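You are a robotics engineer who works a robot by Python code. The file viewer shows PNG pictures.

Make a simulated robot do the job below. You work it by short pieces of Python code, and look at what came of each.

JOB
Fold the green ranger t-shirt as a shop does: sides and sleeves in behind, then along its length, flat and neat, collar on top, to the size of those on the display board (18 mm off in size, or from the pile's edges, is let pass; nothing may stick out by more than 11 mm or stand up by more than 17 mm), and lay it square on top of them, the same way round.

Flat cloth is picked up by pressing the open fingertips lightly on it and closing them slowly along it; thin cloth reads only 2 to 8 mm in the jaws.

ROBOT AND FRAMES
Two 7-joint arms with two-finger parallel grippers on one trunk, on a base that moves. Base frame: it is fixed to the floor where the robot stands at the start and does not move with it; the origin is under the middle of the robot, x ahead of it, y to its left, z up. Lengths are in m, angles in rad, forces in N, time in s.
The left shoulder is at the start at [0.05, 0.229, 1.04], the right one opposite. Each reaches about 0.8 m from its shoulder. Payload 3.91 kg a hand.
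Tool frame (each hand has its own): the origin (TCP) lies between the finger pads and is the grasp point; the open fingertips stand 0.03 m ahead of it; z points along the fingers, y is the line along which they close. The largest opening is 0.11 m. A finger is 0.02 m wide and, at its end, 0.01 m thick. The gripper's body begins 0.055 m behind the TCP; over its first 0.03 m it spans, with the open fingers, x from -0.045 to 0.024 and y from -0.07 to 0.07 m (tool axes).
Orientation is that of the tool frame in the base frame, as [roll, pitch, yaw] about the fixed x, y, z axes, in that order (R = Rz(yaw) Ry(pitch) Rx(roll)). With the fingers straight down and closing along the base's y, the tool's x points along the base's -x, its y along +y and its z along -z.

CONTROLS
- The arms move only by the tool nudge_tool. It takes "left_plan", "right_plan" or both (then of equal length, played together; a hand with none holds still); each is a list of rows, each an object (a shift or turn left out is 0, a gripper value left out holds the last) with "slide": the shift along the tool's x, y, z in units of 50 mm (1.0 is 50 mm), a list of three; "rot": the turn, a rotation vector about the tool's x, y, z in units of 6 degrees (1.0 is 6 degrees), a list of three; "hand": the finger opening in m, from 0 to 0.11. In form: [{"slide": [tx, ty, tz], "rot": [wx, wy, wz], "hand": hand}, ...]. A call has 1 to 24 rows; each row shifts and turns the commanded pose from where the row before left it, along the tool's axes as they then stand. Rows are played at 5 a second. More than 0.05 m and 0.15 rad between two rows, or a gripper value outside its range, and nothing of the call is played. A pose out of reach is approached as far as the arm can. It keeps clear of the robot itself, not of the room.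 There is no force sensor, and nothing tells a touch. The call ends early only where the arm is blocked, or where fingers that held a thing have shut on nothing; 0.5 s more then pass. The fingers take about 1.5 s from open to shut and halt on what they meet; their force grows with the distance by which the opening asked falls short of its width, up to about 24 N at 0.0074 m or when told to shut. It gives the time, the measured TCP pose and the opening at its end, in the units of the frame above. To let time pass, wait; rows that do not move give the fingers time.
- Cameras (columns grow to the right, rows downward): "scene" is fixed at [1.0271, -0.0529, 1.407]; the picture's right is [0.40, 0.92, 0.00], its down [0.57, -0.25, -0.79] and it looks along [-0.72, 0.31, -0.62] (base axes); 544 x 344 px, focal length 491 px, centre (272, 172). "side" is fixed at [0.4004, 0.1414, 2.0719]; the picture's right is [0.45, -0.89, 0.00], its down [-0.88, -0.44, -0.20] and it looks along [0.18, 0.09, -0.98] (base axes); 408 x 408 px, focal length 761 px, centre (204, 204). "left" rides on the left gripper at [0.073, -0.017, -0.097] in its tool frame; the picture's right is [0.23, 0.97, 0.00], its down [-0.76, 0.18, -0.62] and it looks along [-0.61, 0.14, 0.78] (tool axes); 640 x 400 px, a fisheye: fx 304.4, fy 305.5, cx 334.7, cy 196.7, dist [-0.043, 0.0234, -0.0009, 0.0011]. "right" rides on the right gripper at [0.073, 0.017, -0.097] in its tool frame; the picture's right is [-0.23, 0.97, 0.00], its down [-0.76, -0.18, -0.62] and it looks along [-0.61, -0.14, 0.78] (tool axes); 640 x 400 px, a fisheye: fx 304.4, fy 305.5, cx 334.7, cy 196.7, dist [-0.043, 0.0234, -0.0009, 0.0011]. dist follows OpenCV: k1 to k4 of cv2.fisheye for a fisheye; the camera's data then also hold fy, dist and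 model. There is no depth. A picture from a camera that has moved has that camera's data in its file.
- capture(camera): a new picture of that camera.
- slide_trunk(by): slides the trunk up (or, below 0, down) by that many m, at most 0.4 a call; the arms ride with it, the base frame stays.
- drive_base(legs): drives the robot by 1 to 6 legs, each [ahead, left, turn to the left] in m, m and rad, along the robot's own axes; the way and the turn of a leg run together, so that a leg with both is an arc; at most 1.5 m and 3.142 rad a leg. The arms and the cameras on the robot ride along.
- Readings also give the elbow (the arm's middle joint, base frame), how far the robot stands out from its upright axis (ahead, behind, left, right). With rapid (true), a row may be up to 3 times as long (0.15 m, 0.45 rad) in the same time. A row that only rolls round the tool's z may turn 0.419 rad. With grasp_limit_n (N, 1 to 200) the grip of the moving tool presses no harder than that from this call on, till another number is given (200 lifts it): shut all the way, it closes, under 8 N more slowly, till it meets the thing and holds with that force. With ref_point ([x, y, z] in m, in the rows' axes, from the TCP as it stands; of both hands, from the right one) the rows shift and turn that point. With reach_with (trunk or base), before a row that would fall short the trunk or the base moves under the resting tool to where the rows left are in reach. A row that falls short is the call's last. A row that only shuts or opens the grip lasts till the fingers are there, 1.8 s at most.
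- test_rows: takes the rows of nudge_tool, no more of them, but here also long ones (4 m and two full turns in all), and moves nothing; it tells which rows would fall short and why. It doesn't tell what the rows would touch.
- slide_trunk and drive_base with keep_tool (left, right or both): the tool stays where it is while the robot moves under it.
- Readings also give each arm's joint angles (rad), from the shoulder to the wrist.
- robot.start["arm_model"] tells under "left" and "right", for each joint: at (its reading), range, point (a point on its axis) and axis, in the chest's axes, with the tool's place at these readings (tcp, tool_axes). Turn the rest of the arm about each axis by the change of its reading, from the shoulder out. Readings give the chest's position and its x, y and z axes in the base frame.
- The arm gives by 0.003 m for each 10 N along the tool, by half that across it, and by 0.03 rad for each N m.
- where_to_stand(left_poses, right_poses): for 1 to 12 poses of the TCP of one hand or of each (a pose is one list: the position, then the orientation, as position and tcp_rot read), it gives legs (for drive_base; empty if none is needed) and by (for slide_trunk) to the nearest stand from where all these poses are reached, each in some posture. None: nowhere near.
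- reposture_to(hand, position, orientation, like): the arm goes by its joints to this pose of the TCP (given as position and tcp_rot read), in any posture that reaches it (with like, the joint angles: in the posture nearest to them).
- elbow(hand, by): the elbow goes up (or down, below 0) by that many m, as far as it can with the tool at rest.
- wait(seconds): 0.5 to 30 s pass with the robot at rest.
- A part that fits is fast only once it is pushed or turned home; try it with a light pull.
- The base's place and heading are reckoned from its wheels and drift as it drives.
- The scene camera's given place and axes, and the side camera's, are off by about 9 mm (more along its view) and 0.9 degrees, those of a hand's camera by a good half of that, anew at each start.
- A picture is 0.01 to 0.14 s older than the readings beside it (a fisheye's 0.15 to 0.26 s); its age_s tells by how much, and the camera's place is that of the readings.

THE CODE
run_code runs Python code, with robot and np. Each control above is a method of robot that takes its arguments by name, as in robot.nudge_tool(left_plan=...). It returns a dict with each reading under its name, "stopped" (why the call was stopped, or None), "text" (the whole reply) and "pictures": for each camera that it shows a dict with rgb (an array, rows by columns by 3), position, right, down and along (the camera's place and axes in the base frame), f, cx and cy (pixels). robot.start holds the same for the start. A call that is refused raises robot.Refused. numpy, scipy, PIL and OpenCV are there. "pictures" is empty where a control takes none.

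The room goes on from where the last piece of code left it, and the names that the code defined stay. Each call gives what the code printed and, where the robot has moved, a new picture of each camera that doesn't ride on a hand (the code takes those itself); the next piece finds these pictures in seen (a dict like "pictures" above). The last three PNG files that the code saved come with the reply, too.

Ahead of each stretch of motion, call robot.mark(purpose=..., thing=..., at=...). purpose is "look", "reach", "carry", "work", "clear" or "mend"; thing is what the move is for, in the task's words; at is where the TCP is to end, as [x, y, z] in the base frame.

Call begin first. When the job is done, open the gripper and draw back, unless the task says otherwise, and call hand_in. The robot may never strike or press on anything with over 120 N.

Request:
begin()

```text
The code runs in /workdir/runs/start0.
t: 0.0
left_position: [0.3391, 0.4004, 1.0714]
left_tcp_rot: [3.14, 0.002, 3.136]
left_opening: 0.1102
left_joint angles: [0.054, 2.086, 0.305, 1.838, 2.169, -1.742, 0.382]
left_elbow: [0.06, 0.4959, 1.199]
right_position: [0.3515, -0.0031, 1.117]
right_tcp_rot: [3.14, 0.002, -3.138]
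right_opening: 0.1102
right_joint angles: [2.37, 0.253, -1.663, 1.564, -0.799, 1.686, -1.822]
right_elbow: [0.2641, -0.287, 1.2581]
trunk travel left (down, up): [-0.26, 0.243]
robot x, y, heading: [0.0006, -0.0019, -0.003]
stands out: [0.4, 0.3, 0.57, 0.35]
chest position: [-0.0001, 0.0, 1.0401]
chest axes: [[1.0, 0.0, 0.0], [0.0, 1.0, 0.0], [0.0, 0.0, 1.0]]
at 0 s; pictures: scene, side
```

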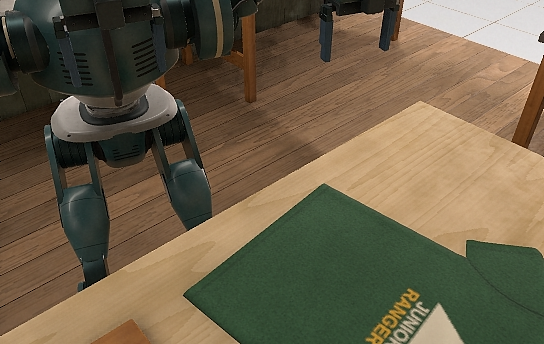

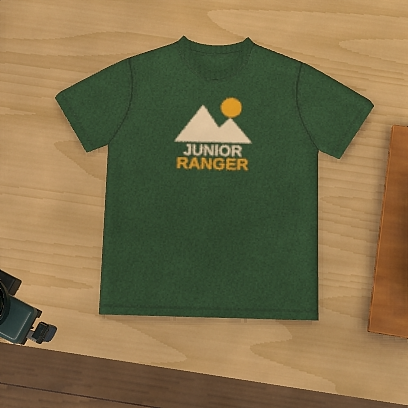

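```python
import numpy as np, cv2
from PIL import Image
print({k:v for k,v in robot.start.items() if k not in('pictures','text')})
P={}
for c in ['scene','side','left','right']:
    r=robot.capture(camera=c); p=r['pictures'][c]; P[c]=p
    print(c,{k:v for k,v in p.items() if k!='rgb'})
Image.fromarray(P['left']['rgb']).save('left0.png')
Image.fromarray(P['right']['rgb']).save('right0.png')
Image.fromarray(P['side']['rgb']).resize((1224,1224),Image.LANCZOS).save('side0.png')
```

```text
{'stopped': None, 't': 0.0, 'left_position': [0.3391, 0.4004, 1.0714], 'left_tcp_rot': [3.14, 0.002, 3.136], 'left_opening': 0.1102, 'left_joint angles': [0.054, 2.086, 0.305, 1.838, 2.169, -1.742, 0.382], 'left_elbow': [0.06, 0.4959, 1.199], 'right_position': [0.3515, -0.0031, 1.117], 'right_tcp_rot': [3.14, 0.002, -3.138], 'right_opening': 0.1102, 'right_joint angles': [2.37, 0.253, -1.663, 1.564, -0.799, 1.686, -1.822], 'right_elbow': [0.2641, -0.287, 1.2581], 'trunk travel left (down, up)': [-0.26, 0.243], 'robot x, y, heading': [0.0006, -0.0019, -0.003], 'stands out': [0.4, 0.3, 0.57, 0.35], 'chest position': [-0.0001, 0.0, 1.0401], 'chest axes': [[1.0, 0.0, 0.0], [0.0, 1.0, 0.0], [0.0, 0.0, 1.0]], 'arm_model': {'left': {'at': [0.05463, 2.08532, 0.30473, 1.83818, 2.16962, -1.74236, 0.38293], 'range': [[-1.15192, 2.96706], [-0.40143, 2.56563], [-2.56563, 2.56563], [0.03491, 2.51327], [-2.86234, 2.86234], [-2.00713, 2.00713], [-3.00197, 3.00197]], 'point': [[0.05, 0.1646, 0.0], [0.05, 0.229, 0.0], [0.0475, 0.31, 0.0457], [0.0604, 0.4959, 0.1586], [0.1524, 0.4762, 0.1862], [0.3385, 0.4002, 0.2213], [0.3386, 0.4003, 0.1663]], 'axis': [[0.0, -1.0, 0.0], [0.9985, 0.0, 0.0546], [0.0269, -0.8705, -0.4914], [0.345, 0.4694, -0.8128], [-0.912, 0.3723, -0.172], [-0.3777, -0.9259, -0.0015], [-0.0018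, -0.0009, 1.0]], 'slides': [False, False, False, False, False, False, False], 'tcp': [0.3388, 0.4004, 0.0313], 'tool_axes': [[-1.0, 0.0045, -0.0018], [0.0045, 1.0, 0.0009], [0.0018, 0.0009, -1.0]]}, 'right': {'at': [2.37016, 0.25255, -1.66382, 1.56382, -0.79936, 1.68686, -1.82282], 'range': [[-1.15192, 2.96706], [-0.40143, 2.56563], [-2.56563, 2.56563], [0.03491, 2.51327], [-2.86234, 2.86234], [-2.00713, 2.00713], [-3.00197, 3.00197]], 'point': [[0.05, -0.1646, 0.0], [0.05, -0.229, 0.0], [0.1128, -0.2522, 0.0646], [0.2641, -0.2872, 0.2175], [0.301, -0.1999, 0.2427], [0.3509, -0.0036, 0.2668], [0.3511, -0.0035, 0.2118]], 'axis': [[0.0, -1.0, 0.0], [0.7169, 0.0, -0.6972], [0.6751, -0.2498, 0.6941], [-0.6976, 0.0899, 0.7108], [0.2447, 0.9624, 0.1184], [-0.9691, 0.2466, -0.0016], [0.0022, 0.0022, -1.0]], 'slides': [False, False, False, False, False, False, False], 'tcp': [0.3514, -0.0032, 0.0768], 'tool_axes': [[-1.0, -0.0029, -0.0022], [-0.0029, 1.0, 0.0022], [0.0022, 0.0022, -1.0]]}}}
scene {'position': array([ 1.0271, -0.0529,  1.407 ]), 'right': array([0.3991, 0.9169, 0.    ]), 'down': array([ 0.5664, -0.2465, -0.7864]), 'along': array([-0.7211,  0.3138, -0.6177]), 'f': 490.7, 'cx': 272.0, 'cy': 172.0, 'age_s': 0.08}
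side {'position': array([0.4004, 0.1414, 2.0719]), 'right': array([ 0.4495, -0.8933,  0.    ]), 'down': array([-0.8752, -0.4403, -0.2005]), 'along': array([ 0.1791,  0.0901, -0.9797]), 'f': 761.3, 'cx': 204.0, 'cy': 204.0, 'age_s': 0.056}
left {'position': array([0.2652, 0.3831, 1.1679]), 'right': array([-2.228e-01,  9.749e-01, -1.000e-04]), 'down': array([0.762 , 0.1742, 0.6238]), 'along': array([ 0.6082,  0.1389, -0.7815]), 'f': 304.4, 'cx': 334.7, 'cy': 196.7, 'fy': 305.5, 'dist': array([-0.043 ,  0.0234, -0.0009,  0.0011]), 'model': 'fisheye', 'age_s': 0.221}
right {'position': array([0.2787, 0.0126, 1.2134]), 'right': array([0.2246, 0.9745, 0.0015]), 'down': array([ 0.7614, -0.1765,  0.6239]), 'along': array([ 0.6082, -0.1389, -0.7815]), 'f': 304.4, 'cx': 334.7, 'cy': 196.7, 'fy': 305.5, 'dist': array([-0.043 ,  0.0234, -0.0009,  0.0011]), 'model': 'fisheye', 'age_s': 0.165}
at 0 s; pictures: left0.png, right0.png, side0.png
```

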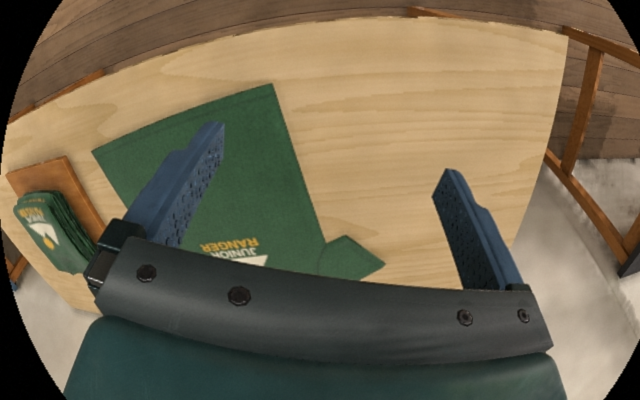

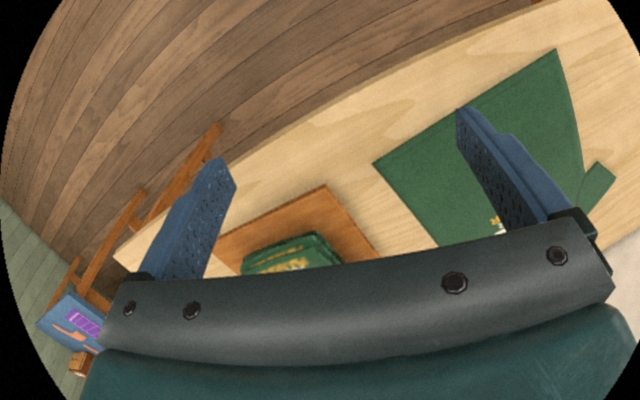

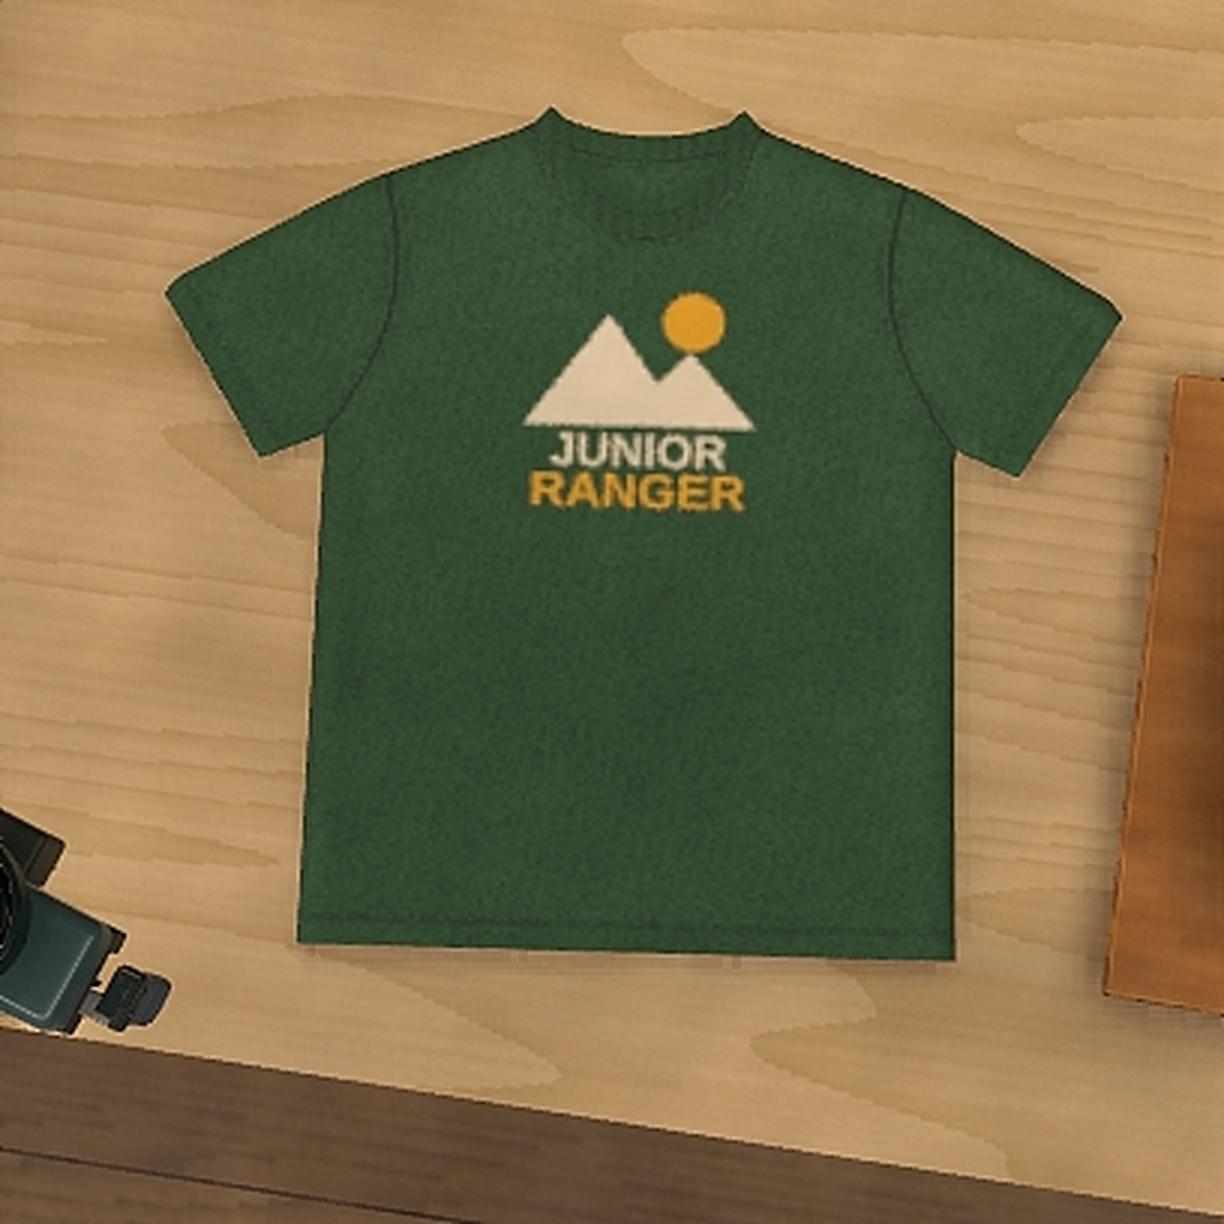

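```python
def ray(p,u,v):
    if p.get('model')=='fisheye':
        K=np.array([[p['f'],0,p['cx']],[0,p['fy'],p['cy']],[0,0,1]])
        xd=(u-p['cx'])/p['f']; yd=(v-p['cy'])/p['fy']; td=np.hypot(xd,yd); k=p['dist']; t=td
        for _ in range(30):
            t=td/(1+k[0]*t**2+k[1]*t**4+k[2]*t**6+k[3]*t**8)
        s=np.sin(t)/max(td,1e-9); d=np.array([xd*s,yd*s,np.cos(t)])
    else:
        d=np.array([(u-p['cx'])/p['f'],(v-p['cy'])/p['f'],1.])
    w=d[0]*p['right']+d[1]*p['down']+d[2]*p['along']
    return w/np.linalg.norm(w)
def onz(p,u,v,z):
    d=ray(p,u,v); return p['position']+d*(z-p['position'][2])/d[2]
def proj(p,X):
    X=np.asarray(X,float); d=X-p['position']
    x=d@p['right'];y=d@p['down'];z=d@p['along']
    if p.get('model')=='fisheye':
        r=np.hypot(x,y); t=np.arctan2(r,z); k=p['dist']
        td=t*(1+k[0]*t**2+k[1]*t**4+k[2]*t**6+k[3]*t**8)
        return np.stack([p['cx']+p['f']*td*x/np.maximum(r,1e-9),p['cy']+p['fy']*td*y/np.maximum(r,1e-9)],-1)
    return np.stack([p['cx']+p['f']*x/z,p['cy']+p['f']*y/z],-1)
def tri(obs):
    A=np.zeros((3,3));b=np.zeros(3)
    for p,u,v in obs:
        d=ray(p,u,v);M=np.eye(3)-np.outer(d,d);A+=M;b+=M@p['position']
    X=np.linalg.solve(A,b)
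    return X,[np.round(proj(p,X)-[u,v],1) for p,u,v in obs]
def crop(p,box,s,name):
    im=Image.fromarray(p['rgb']).crop(box); im=im.resize((im.width*s,im.height*s),Image.BICUBIC); im.save(name)
np.set_printoptions(precision=4,suppress=True,linewidth=150)
print('hemL',tri([(P['scene'],324,183),(P['side'],99.3,313.7),(P['left'],272,84),(P['right'],556,48.5)]))
print('hemR',tri([(P['scene'],183,295),(P['side'],318.5,320),(P['left'],92,151),(P['right'],373,163)]))
print('hemL',tri([(P['scene'],324,183),(P['side'],99.3,313.7)]))
print('hemR',tri([(P['scene'],183,295),(P['side'],318.5,320)]))
print('hemL',tri([(P['left'],272,84),(P['right'],556,48.5)]))
print('hemR',tri([(P['left'],92,151),(P['right'],373,163)]))
print('board',tri([(P['scene'],132,319),(P['side'],368,331),(P['left'],66,156),(P['right'],325,185)]))
print('sleeveL',tri([(P['scene'],467,240),(P['side'],87,152),(P['left'],346,235),(P['right'],598,161)]))
crop(P['left'],(0,130,160,330),6,'a.png')
crop(P['right'],(190,160,400,300),5,'b.png')
crop(P['scene'],(0,0,544,344),2,'c.png')
```

```text
hemL (array([0.3891, 0.3338, 0.8064]), [array([-0.5, -3. ]), array([-2.6, -1.2]), array([ 1.5, -0.7]), array([-4.9,  2.3])])
hemR (array([0.5434, 0.0089, 0.8049]), [array([-1.4, -0.8]), array([-3.7, -2.4]), array([0.3, 0.3]), array([-3.7,  0.6])])
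hemL (array([0.3902, 0.332 , 0.8002]), [array([-1.2,  0.1]), array([-0.9, -1.1])])
hemR (array([0.5437, 0.0061, 0.8041]), [array([-3.1,  0.3]), array([-2.2, -1.8])])
hemL (array([0.3835, 0.3339, 0.8203]), [array([ 0.2, -1.5]), array([0.3, 1.2])])
hemR (array([0.5385, 0.0148, 0.8117]), [array([-0. ,  0.4]), array([-0.1, -0.4])])
board (array([ 0.5627, -0.071 ,  0.8106]), [array([-2.,  1.]), array([-3.5, -2.1]), array([-1. ,  0.7]), array([-1.4, -0.7])])
sleeveL (array([0.6211, 0.4845, 0.8108]), [array([ 0.6, -5.1]), array([-3.8, -1.3]), array([0.3, 1.1]), array([-6.2,  0.2])])
at 0 s; pictures: a.png, b.png, c.png
```

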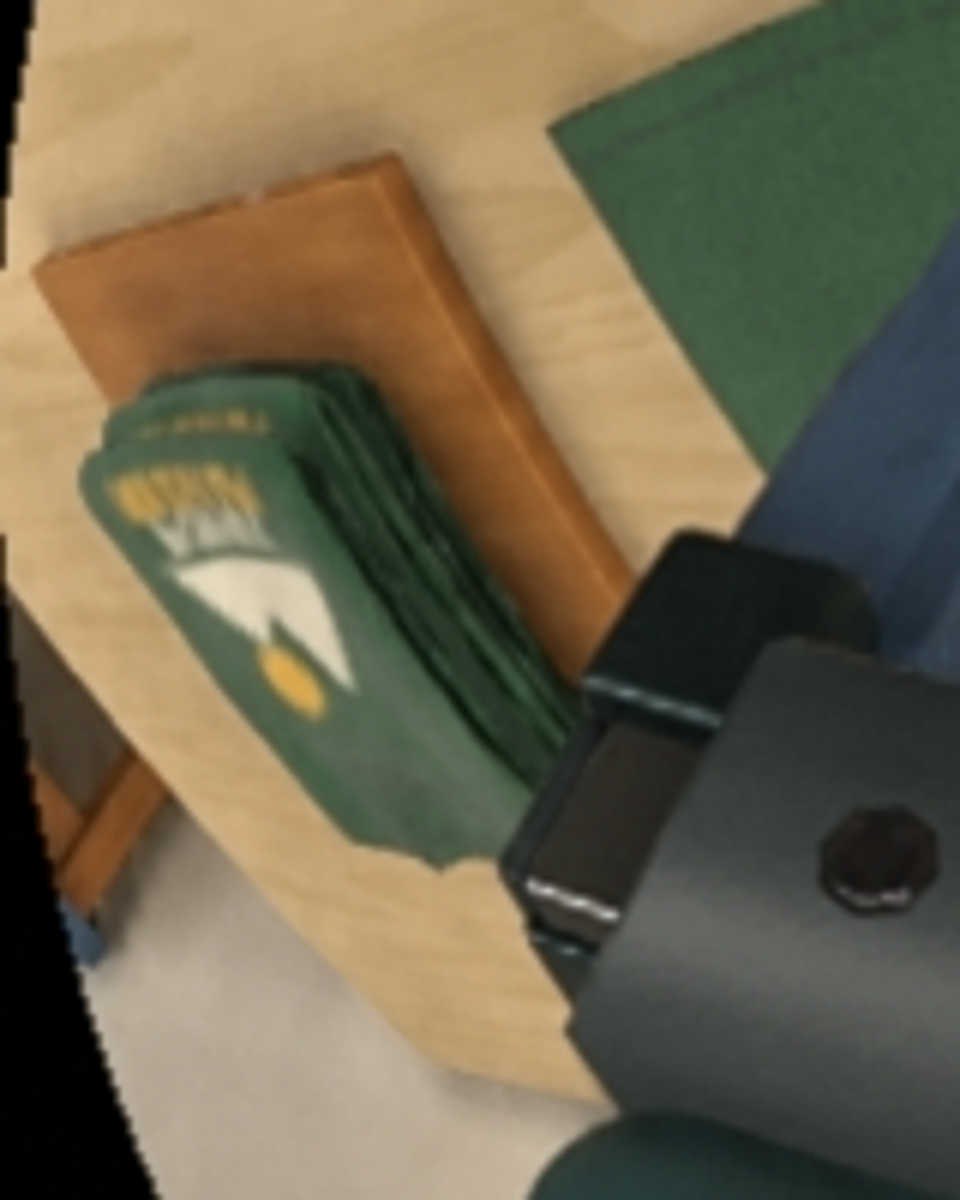

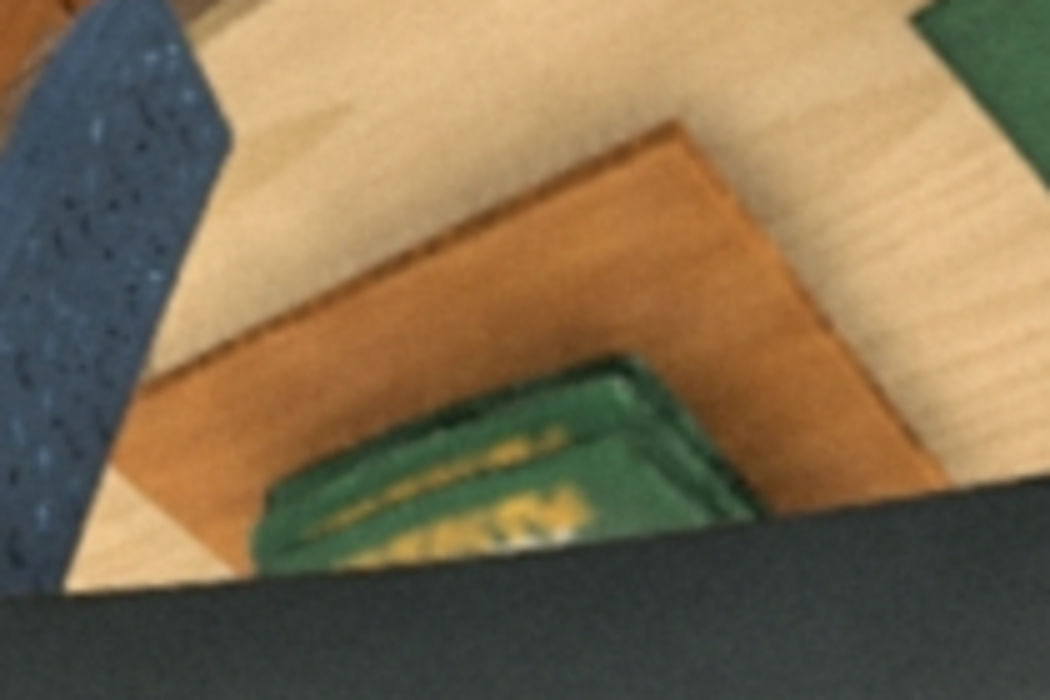

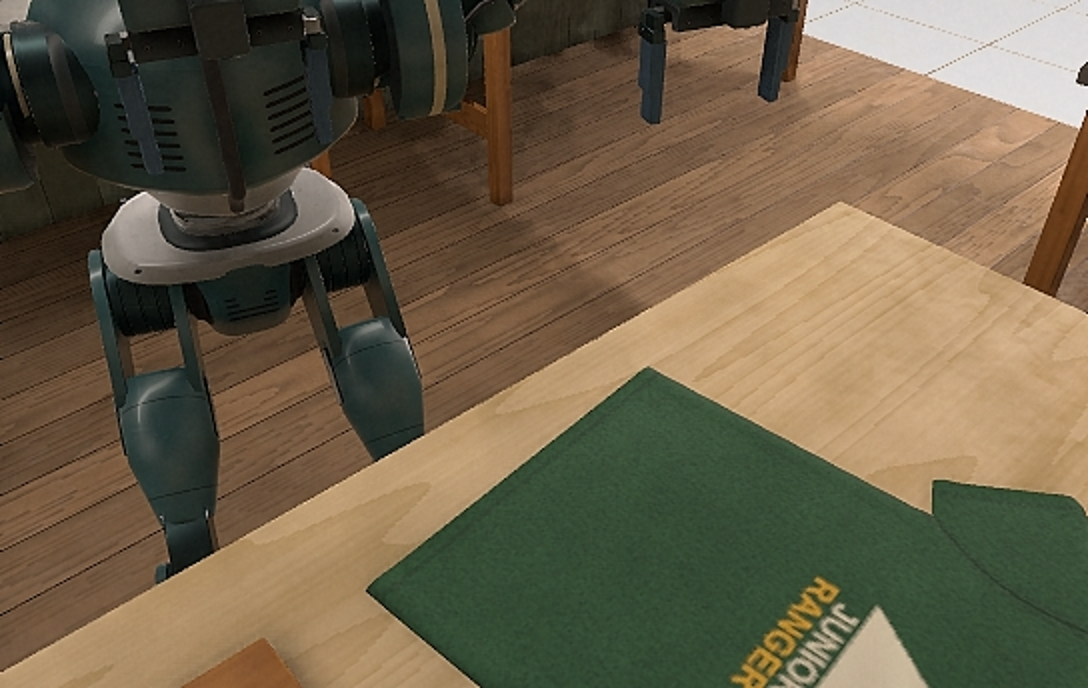

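```python
def ortho(p,z,xr=(0.1,1.4),yr=(-0.7,0.9),res=0.0015,grid=0.1,org=(0,0),ang=0.):
    xs=np.arange(xr[1],xr[0],-res); ys=np.arange(yr[1],yr[0],-res)
    X,Y=np.meshgrid(xs,ys,indexing='ij')
    c,s=np.cos(ang),np.sin(ang)
    W=np.stack([org[0]+c*X-s*Y,org[1]+s*X+c*Y,np.full_like(X,z)],-1)
    uv=proj(p,W).astype(np.float32)
    im=cv2.remap(p['rgb'],uv[...,0]-.5,uv[...,1]-.5,cv2.INTER_CUBIC)
    im=np.ascontiguousarray(im)
    if grid:
        ov=im.copy()
        for x in np.arange(np.ceil(xr[0]/grid)*grid,xr[1],grid):
            r=int(round((xr[1]-x)/res)); cv2.line(ov,(0,r),(im.shape[1],r),(255,255,255),1)
        for y in np.arange(np.ceil(yr[0]/grid)*grid,yr[1],grid):
            r=int(round((yr[1]-y)/res)); cv2.line(ov,(r,0),(r,im.shape[0]),(255,255,255),1)
        im=cv2.addWeighted(ov,0.3,im,0.7,0)
        for x in np.arange(np.ceil(xr[0]/grid)*grid,xr[1],grid):
            r=int(round((xr[1]-x)/res)); cv2.putText(im,'%.2f'%x,(2,r-2),0,0.4,(255,255,0),1)
        for y in np.arange(np.ceil(yr[0]/grid)*grid,yr[1],grid):
            r=int(round((yr[1]-y)/res)); cv2.putText(im,'%.2f'%y,(r+2,12),0,0.4,(255,255,0),1)
    return im
for c in ['side','left','right']:
    Image.fromarray(ortho(P[c],0.805,xr=(0,1.5),yr=(-0.8,1.0),res=0.002)).save('o_'+c+'.png')
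S={'hemL':(298,941),'hemR':(956,961),'pitL':(326,433),'pitR':(954,454),'slLlo':(261,457),'slLhi':(165,293),'slRlo':(1019,477),'slRhi':(1123,318),'shL':(388,176),'shR':(906,187),'nL':(552,106),'nR':(745,111),'nmid':(647,135),'txtL':(530,507),'txtR':(744,511),'sun':(694,323),'b1':(1104,994),'b2':(1175,376)}
for k,(u,v) in S.items(): print(k,onz(P['side'],u/3,v/3,0.805))
```

```text
hemL [0.3894 0.3292 0.805 ]
hemR [0.5422 0.0013 0.805 ]
pitL [0.652  0.4522 0.805 ]
pitR [0.803  0.1241 0.805 ]
slLlo [0.6226 0.4788 0.805 ]
slLhi [0.6844 0.5759 0.805 ]
slRlo [0.8074 0.085  0.805 ]
slRhi [0.9215 0.0709 0.805 ]
shL [0.8069 0.4937 0.805 ]
shR [0.9379 0.2181 0.805 ]
nL [0.8897 0.4274 0.805 ]
nR [0.9383 0.3237 0.805 ]
nmid [0.8986 0.3688 0.805 ]
txtL [0.6657 0.3273 0.805 ]
txtR [0.7185 0.217  0.805 ]
sun [0.8066 0.2924 0.805 ]
b1 [ 0.5624 -0.0786  0.805 ]
b2 [0.9029 0.0296 0.805 ]
at 0 s; pictures: o_side.png, o_left.png, o_right.png
```

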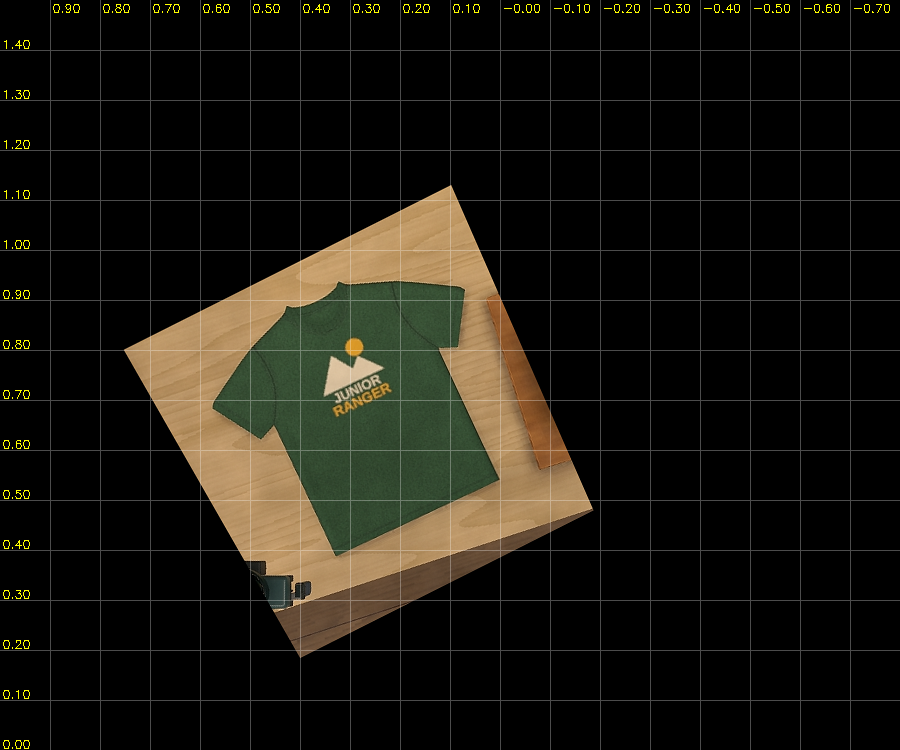

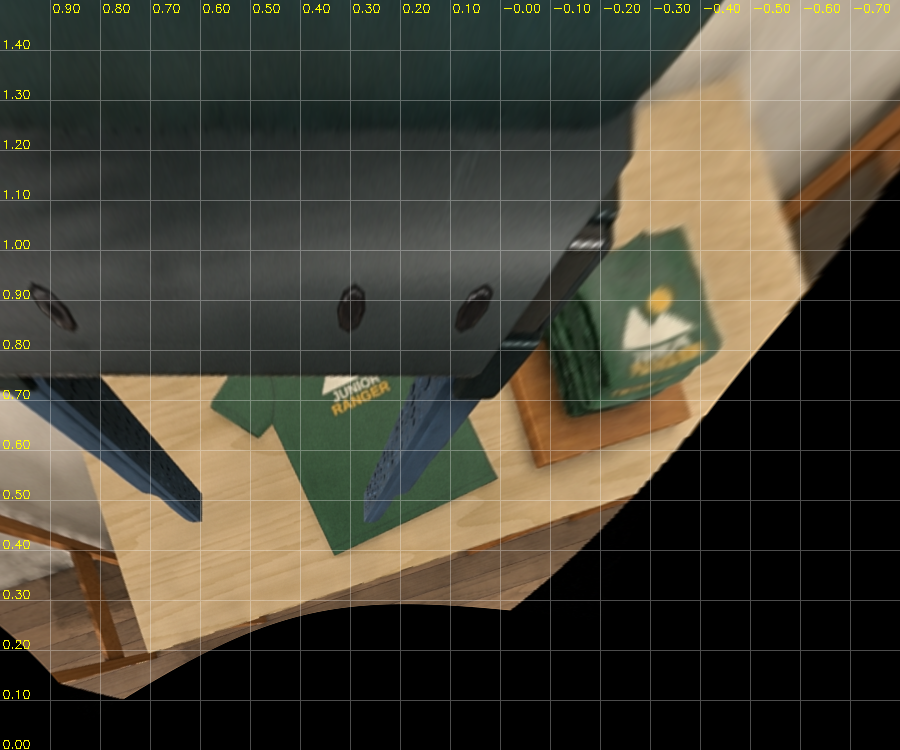

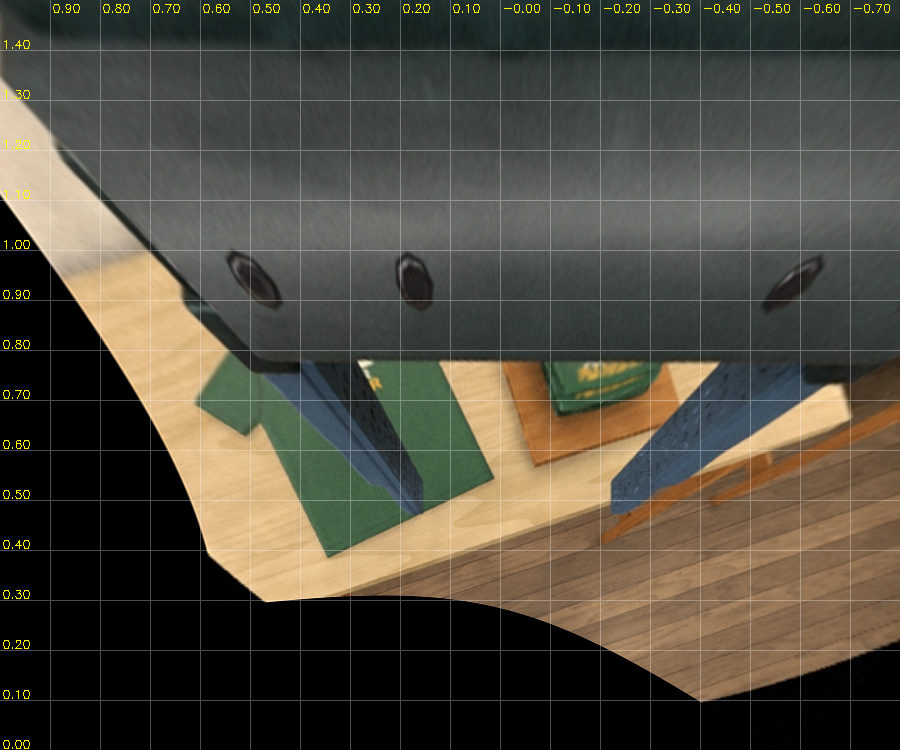

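```python
from scipy.optimize import least_squares
from scipy.spatial.transform import Rotation as Rot
def sym(p,a,b):
    f=lambda X: np.r_[proj(p,[X[0],-X[1],X[2]])-a,proj(p,X)-b]
    s=least_squares(f,[0.05,0.08,0.8]); return s.x,np.round(s.fun,1)
sc=P['scene']
print('plate dots',sym(sc,(69,136),(166,122.5)))
print('thigh top',sym(sc,(82,188),(185,162)))
print('knee',sym(sc,(92,260),(200,222)))
print('vents',sym(sc,(75,85),(147,73)))
def ony(p,u,v,y=0):
    d=ray(p,u,v); return p['position']+d*(y-p['position'][1])/d[1]
for uv in [(120,140),(119,104),(115,60),(127,164)]: print(uv,ony(sc,*uv))
crop(sc,(0,0,272,344),4,'a.png')
# table corners
print(tri([(P['scene'],421,101),(P['left'],568,34)]))
for uv in [(0,336),(100,282),(200,224),(300,167),(421,101),(544,156)]: print(onz(sc,*uv,0.803))
for uv in [(0,1027),(600,1119),(1224,1216)]: print(onz(P['side'],uv[0]/3,uv[1]/3,0.803))
```

```text
plate dots (array([0.0697, 0.1024, 0.8205]), array([ 0.7,  3.4, -0.8, -3.7]))
thigh top (array([0.2562, 0.0971, 0.8289]), array([-0.1, -0.3,  0.1,  0.3]))
knee (array([0.2022, 0.1245, 0.599 ]), array([-0.8, -2.9,  0.9,  3.1]))
vents (array([0.1998, 0.0619, 1.0029]), array([ 0.1,  0.6, -0.1, -0.6]))
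(120, 140) [0.01   0.     0.7536]
(119, 104) [0.2396 0.     0.9734]
(115, 60) [0.3525 0.     1.1048]
(127, 164) [0.0699 0.     0.7244]
(array([0.1881, 0.7187, 0.7866]), [array([-0.4,  0.2]), array([0.5, 0.4])])
[ 0.5106 -0.2428  0.803 ]
[ 0.4687 -0.1007  0.803 ]
[0.4071 0.079  0.803 ]
[0.3296 0.3123 0.803 ]
[0.2098 0.6997 0.803 ]
[0.4983 0.7939 0.803 ]
[0.2751 0.4529 0.803 ]
[0.3787 0.1377 0.803 ]
[ 0.4841 -0.1851  0.803 ]
at 0 s; pictures: a.png
```

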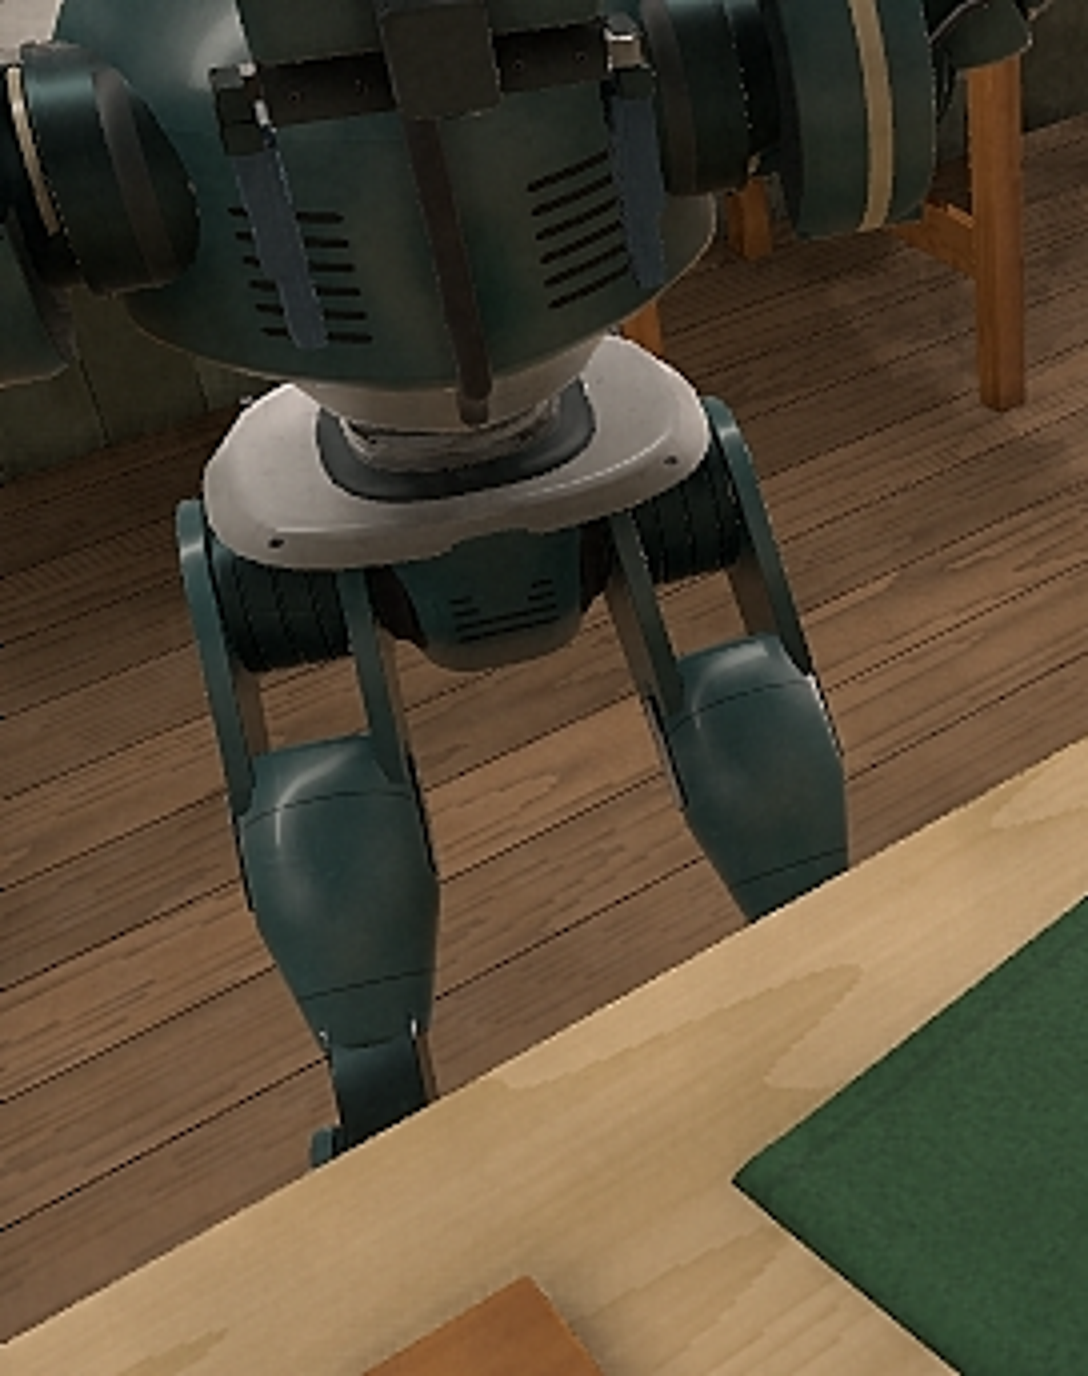

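```python
AM=robot.start['arm_model']
def fk(side,q,full=False):
    m=AM[side]; R=np.eye(3); t=np.zeros(3); pts=[]
    for i in range(7):
        a=np.array(m['axis'][i]);a/=np.linalg.norm(a); p=np.array(m['point'][i]); pts.append(R@p+t)
        Ri=Rot.from_rotvec(a*(q[i]-m['at'][i])).as_matrix()
        t=R@(p-Ri@p)+t; R=R@Ri
    X=R@np.array(m['tcp'])+t; Rt=R@np.array(m['tool_axes']).T
    return (X,Rt,np.array(pts)) if full else (X,Rt)
def ik(side,X,R,q0,w=0.003):
    rg=np.array(AM[side]['range']); lo=rg[:,0]+0.06; hi=rg[:,1]-0.06
    q0=np.clip(q0,lo+1e-3,hi-1e-3)
    def f(q):
        x,r=fk(side,q); return np.r_[x-X,0.2*Rot.from_matrix(r@R.T).as_rotvec(),w*(q-q0)]
    s=least_squares(f,q0,bounds=(lo,hi),max_nfev=60)
    return s.x,np.linalg.norm(s.fun[:6])
TH=np.radians(18.1)
def Rz(a): return Rot.from_euler('z',a).as_matrix()
def Ry(a): return Rot.from_euler('y',a).as_matrix()
def Rx(a): return Rot.from_euler('x',a).as_matrix()
RT=Rz(TH)
def T2B(p): return RT@np.asarray(p,float)
def B2T(p): return RT.T@np.asarray(p,float)
DOWN=np.diag([-1.,1,-1])
def ori(yaw=0,fwd=0,left=0):
    # table frame; fingers lean forward (+u) by fwd deg, to the left (+v) by left deg
    return Rx(np.radians(left))@Ry(-np.radians(fwd))@Rz(np.radians(yaw))@DOWN
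for k,(u,v) in S.items(): print(k,B2T(onz(P['side'],u/3,v/3,0.805)))
def study(side,stand,path,q=None,verbose=True):
    q=np.array(AM[side]['at']) if q is None else q
    prev=None
    for X,R in path:
        X=np.array(X,float)
        if prev is None: x0,r0=fk(side,q); prev=(x0+stand,r0)
        for s in np.linspace(0,1,6)[1:]:
            Xi=prev[0]+(X-prev[0])*s; Ri=Rot.from_rotvec(Rot.from_matrix(R@prev[1].T).as_rotvec()*s).as_matrix()@prev[1]
            q,e=ik(side,Xi-stand,Ri,q)
        prev=(X,R)
        if verbose: print(side,X,'err %.4f'%e,np.round(q,2),'elbow',np.round(fk(side,q,True)[2][3]+stand,2))
    return q
stand=np.array([0.21,0.03,1.14])
for side,v,yaw in [('left',0.19,-90),('left',0.19,90),('right',-0.14,90),('right',-0.14,-90)]:
    study(side,stand,[((0.5,v,0.835),ori(yaw)),((0.48,v,1.1),ori(yaw)),((0.45,v,1.33),ori(yaw,20)),((0.7,v,1.1),ori(yaw,10)),((0.89,v,0.84),ori(yaw,20))]); print()
```

```text
hemL [0.4724 0.1919 0.805 ]
hemR [ 0.5158 -0.1672  0.805 ]
pitL [0.7602 0.2273 0.805 ]
pitR [ 0.8019 -0.1315  0.805 ]
slLlo [0.7405 0.2617 0.805 ]
slLhi [0.8295 0.3348 0.805 ]
slRlo [ 0.7939 -0.17    0.805 ]
slRhi [ 0.8979 -0.2189  0.805 ]
shL [0.9204 0.2185 0.805 ]
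shR [ 0.9592 -0.0841  0.805 ]
nL [0.9784 0.1298 0.805 ]
nR [0.9924 0.0162 0.805 ]
nmid [0.9687 0.0714 0.805 ]
txtL [0.7344 0.1043 0.805 ]
txtR [ 0.7504 -0.017   0.805 ]
sun [0.8575 0.0273 0.805 ]
b1 [ 0.5101 -0.2495  0.805 ]
b2 [ 0.8674 -0.2523  0.805 ]
left [0.5   0.19  0.835] err 0.0222 [-1.09  2.51  0.59  2.38  1.33 -0.77  0.07] elbow [0.49 0.43 1.24]
left [0.48 0.19 1.1 ] err 0.0000 [-0.58  2.32  1.15  2.34  2.28 -1.42 -0.26] elbow [0.39 0.47 1.32]
left [0.45 0.19 1.33] err 0.0000 [-0.2   2.41  1.41  1.87  2.46 -1.85 -0.37] elbow [0.31 0.45 1.38]
left [0.7  0.19 1.1 ] err 0.0001 [-1.    2.51  1.27  1.67  1.88 -1.48 -0.59] elbow [0.48 0.43 1.28]
left [0.89 0.19 0.84] err 0.1477 [-1.09  2.51  0.63  1.64  1.59 -0.43 -0.61] elbow [0.49 0.43 1.24]

left [0.5   0.19  0.835] err 0.0329 [-1.09  2.51  0.59  2.29  1.56 -0.75  2.94] elbow [0.49 0.43 1.24]
left [0.48 0.19 1.1 ] err 0.0000 [-0.41  2.38  0.97  2.34  2.35 -1.32  2.79] elbow [0.36 0.46 1.35]
left [0.45 0.19 1.33] err 0.0000 [-0.05  2.44  1.22  1.87  2.52 -1.77  2.68] elbow [0.28 0.44 1.39]
left [0.7  0.19 1.1 ] err 0.0001 [-1.    2.51  1.27  1.68  1.88 -1.48  2.55] elbow [0.48 0.43 1.28]
left [0.89 0.19 0.84] err 0.1476 [-1.09  2.51  0.63  1.64  1.59 -0.43  2.54] elbow [0.49 0.43 1.24]

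right [ 0.5   -0.14   0.835] err 0.0058 [ 1.97  0.57 -2.51  2.36 -1.89  0.85 -2.94] elbow [ 0.51 -0.36  1.23]
right [ 0.48 -0.14  1.1 ] err 0.0185 [ 1.66  0.78 -1.01  2.38 -1.06  1.95 -2.94] elbow [ 0.49 -0.41  1.17]
right [ 0.45 -0.14  1.33] err 0.0606 [ 2.48  0.73 -1.12  2.02 -0.8   1.95 -2.94] elbow [ 0.4  -0.39  1.34]
right [ 0.7  -0.14  1.1 ] err 0.1119 [ 2.62  0.42 -2.51  2.14 -1.59  0.79 -2.94] elbow [ 0.42 -0.31  1.38]
right [ 0.89 -0.14  0.84] err 0.0808 [ 1.74  0.28 -2.51  1.3  -2.15  0.48 -2.94] elbow [ 0.56 -0.27  1.18]

right [ 0.5   -0.14   0.835] err 0.0001 [ 1.94  0.62 -2.47  2.35 -1.85  0.88  0.12] elbow [ 0.51 -0.37  1.22]
right [ 0.48 -0.14  1.1 ] err 0.0000 [ 2.59  0.86 -2.03  2.35 -0.87  1.43 -0.29] elbow [ 0.38 -0.42  1.32]
right [ 0.45 -0.14  1.33] err 0.0000 [ 2.91  0.76 -1.69  1.87 -0.7   1.88 -0.36] elbow [ 0.32 -0.4   1.37]
right [ 0.7  -0.14  1.1 ] err 0.0000 [ 2.25  0.63 -2.02  1.68 -1.18  1.4  -0.64] elbow [ 0.47 -0.37  1.3 ]
right [ 0.89 -0.14  0.84] err 0.0001 [ 1.54  0.23 -2.09  0.77 -1.39  0.89 -0.99] elbow [ 0.57 -0.25  1.12]
at 0 s; pictures: none, as the robot has not moved
```

```python
qR=np.array(AM['right']['at']); print(fk('left',qR), fk('right',qR))
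def rpy2R(r): return Rot.from_euler('xyz',r).as_matrix()
def R2rpy(R): return Rot.from_matrix(R).as_euler('xyz')
CAM={}
for s in ['left','right']:
    R=rpy2R(robot.start[s+'_tcp_rot']); X=np.array(robot.start[s+'_position']); p=P[s]
    CAM[s]=(R.T@(p['position']-X),R.T@np.c_[p['right'],p['down'],p['along']])
def virt(s,Xt,Rt):
    X=T2B(Xt);R=RT@Rt; p=dict(P[s]); A=R@CAM[s][1]
    p.update(position=X+R@CAM[s][0],right=A[:,0],down=A[:,1],along=A[:,2]); return p
box=[T2B((u,v,0.87)) for u,v in [(0.56,-0.30),(0.56,-0.52),(0.83,-0.52),(0.83,-0.30)]]
ims=[]
for X,R in [((0.52,-0.16,1.17),ori(-45)),((0.52,-0.16,1.17),ori(-45,10,-10)),((0.53,-0.17,1.15),ori(-55,10,-15)),((0.53,-0.15,1.2),ori(-83))]:
    im=P['right']['rgb'].copy(); uv=proj(virt('right',X,R),np.array(box))
    cv2.polylines(im,[uv.astype(np.int32)],True,(255,0,0),2); ims.append(im)
Image.fromarray(np.vstack([np.hstack(ims[:2]),np.hstack(ims[2:])])).save('a.png')
Image.fromarray(ortho(P['left'],0.87,xr=(0.45,0.95),yr=(-0.65,-0.15),res=0.0006,grid=0.05,ang=TH)).save('b.png')
```

```text
(array([0.3513, 0.0031, 0.0769]), array([[-1.    ,  0.0028,  0.002 ],
       [ 0.0028,  1.    , -0.0023],
       [-0.002 , -0.0023, -1.    ]])) (array([ 0.3514, -0.0032,  0.0768]), array([[-1.    , -0.0029,  0.0022],
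       [-0.0029,  1.    ,  0.0022],
       [-0.0022,  0.0022, -1.    ]]))
at 0 s; pictures: a.png, b.png
```

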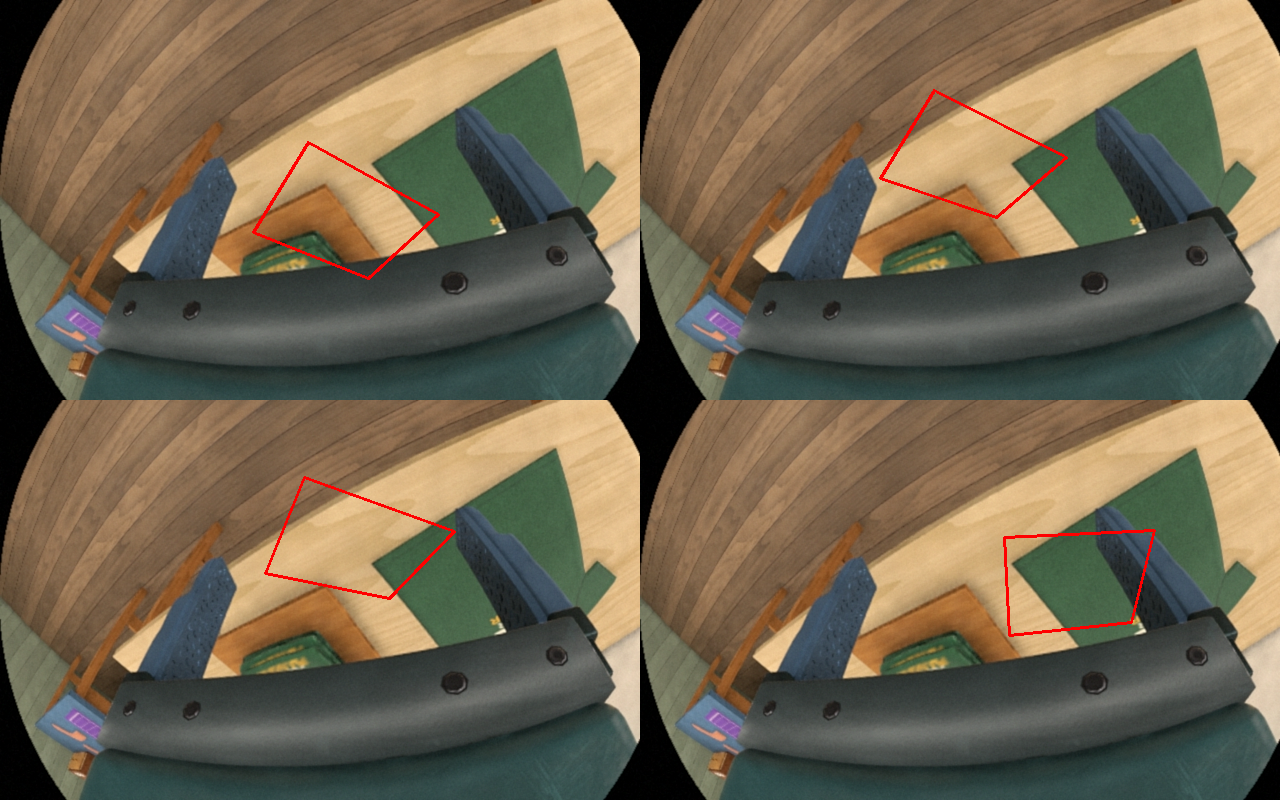

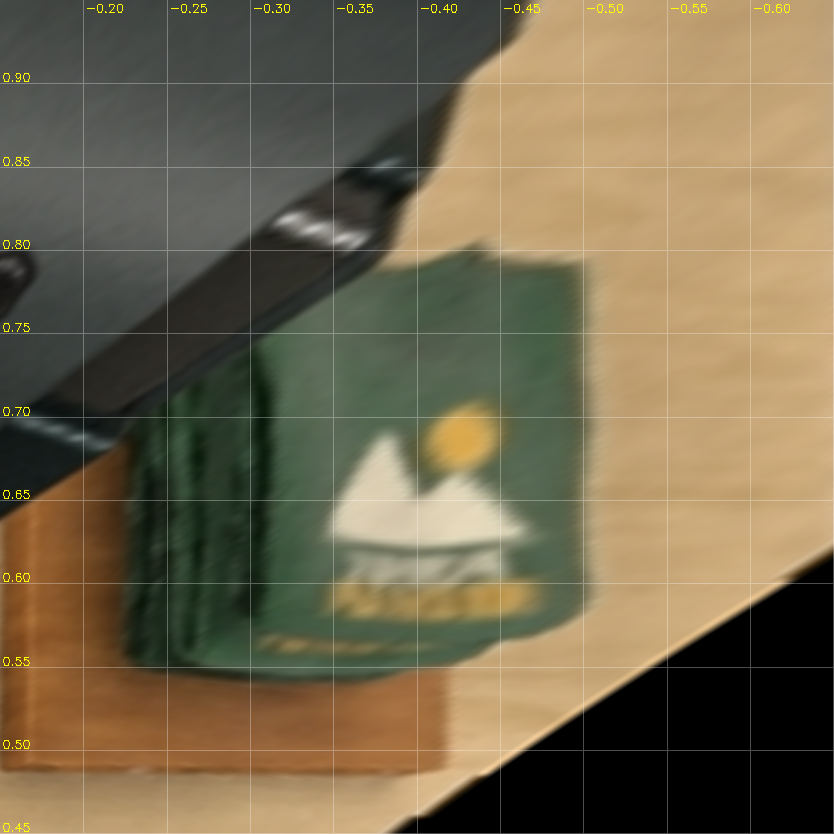

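```python
import pickle
ST={'r':robot.start}
def cur(s):
    r=ST['r']; return B2T(r[s+'_position']),RT.T@rpy2R(r[s+'_tcp_rot'])
def show(r):
    ST['r']=r
    print('t',r['t'],'stopped',r['stopped'])
    for s in ['left','right']:
        X,R=cur(s); print(' ',s,X,'z-axis',np.round(R[:,2],3),'x-axis',np.round(R[:,0],3),'open',r[s+'_opening'],'q',r[s+'_joint angles'],'elb',np.round(B2T(r[s+'_elbow']),2))
    b=r['robot x, y, heading']; print('  base T',B2T([b[0],b[1],0])[:2],np.degrees(b[2]),'chest z',r['chest position'][2],'out',r['stands out'])
def leg_to(u,v,head=TH):
    b=ST['r']['robot x, y, heading']; d=Rz(-b[2])@(T2B([u,v,0])-[b[0],b[1],0]); th=head-b[2]
    if abs(th)<1e-6: return [float(d[0]),float(d[1]),0.]
    V=np.array([[np.sin(th),-(1-np.cos(th))],[1-np.cos(th),np.sin(th)]])/th
    a=np.linalg.solve(V,d[:2]); return [float(a[0]),float(a[1]),float(th)]
def mark(purpose,thing,Xt): robot.mark(purpose=purpose,thing=thing,at=[float(x) for x in T2B(Xt)])
SH={}
def snap(name,cams=('scene','side','left','right')):
    d={c:robot.capture(camera=c)['pictures'][c] for c in cams}; d['state']={k:v for k,v in ST['r'].items() if k not in('pictures',)}
    SH[name]=d; pickle.dump(SH,open('shots.pkl','wb')); return d
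SH['s0']=dict(P,state={k:v for k,v in robot.start.items() if k!='pictures'})
mark('reach','green ranger t-shirt',(0.45,0.04,1.237))
show(robot.slide_trunk(by=0.12))
L=leg_to(0.10,0.04); print(L)
show(robot.drive_base(legs=[L]))
d=snap('s1')
Image.fromarray(d['left']['rgb']).save('a.png');Image.fromarray(d['right']['rgb']).save('b.png')
```

```text
t 2.0 stopped None
  left [0.4467 0.2754 1.1908] z-axis [ 0.002 -0.001 -1.   ] x-axis [-0.949  0.314 -0.002] open 0.1102 q [0.056, 2.084, 0.302, 1.84, 2.169, -1.74, 0.384] elb [0.21 0.45 1.32]
  right [ 0.3332 -0.1126  1.2358] z-axis [ 0.002  0.001 -1.   ] x-axis [-0.951  0.309 -0.002] open 0.1102 q [2.367, 0.253, -1.662, 1.567, -0.803, 1.686, -1.82] elb [ 0.16 -0.36  1.38]
  base T [-0.    -0.002] -0.17188733853924698 chest z 1.1604 out [0.4, 0.3, 0.57, 0.35]
[0.09247508264359203, 0.05758431000932191, 0.3189045946109737]
t 3.8 stopped None
  left [0.4414 0.442  1.1911] z-axis [ 0.002  0.001 -1.   ] x-axis [-1.     0.008 -0.002] open 0.1102 q [0.056, 2.086, 0.304, 1.84, 2.169, -1.742, 0.382] elb [0.16 0.54 1.32]
  right [0.452  0.0385 1.2364] z-axis [ 0.002  0.002 -1.   ] x-axis [-1.     0.001 -0.002] open 0.1102 q [2.367, 0.253, -1.662, 1.566, -0.801, 1.688, -1.82] elb [ 0.36 -0.25  1.38]
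  base T [0.103  0.0395] 17.876283208081684 chest z 1.1603 out [0.4, 0.3, 0.57, 0.35]
at 4 s; pictures: scene, side, a.png, b.png
```

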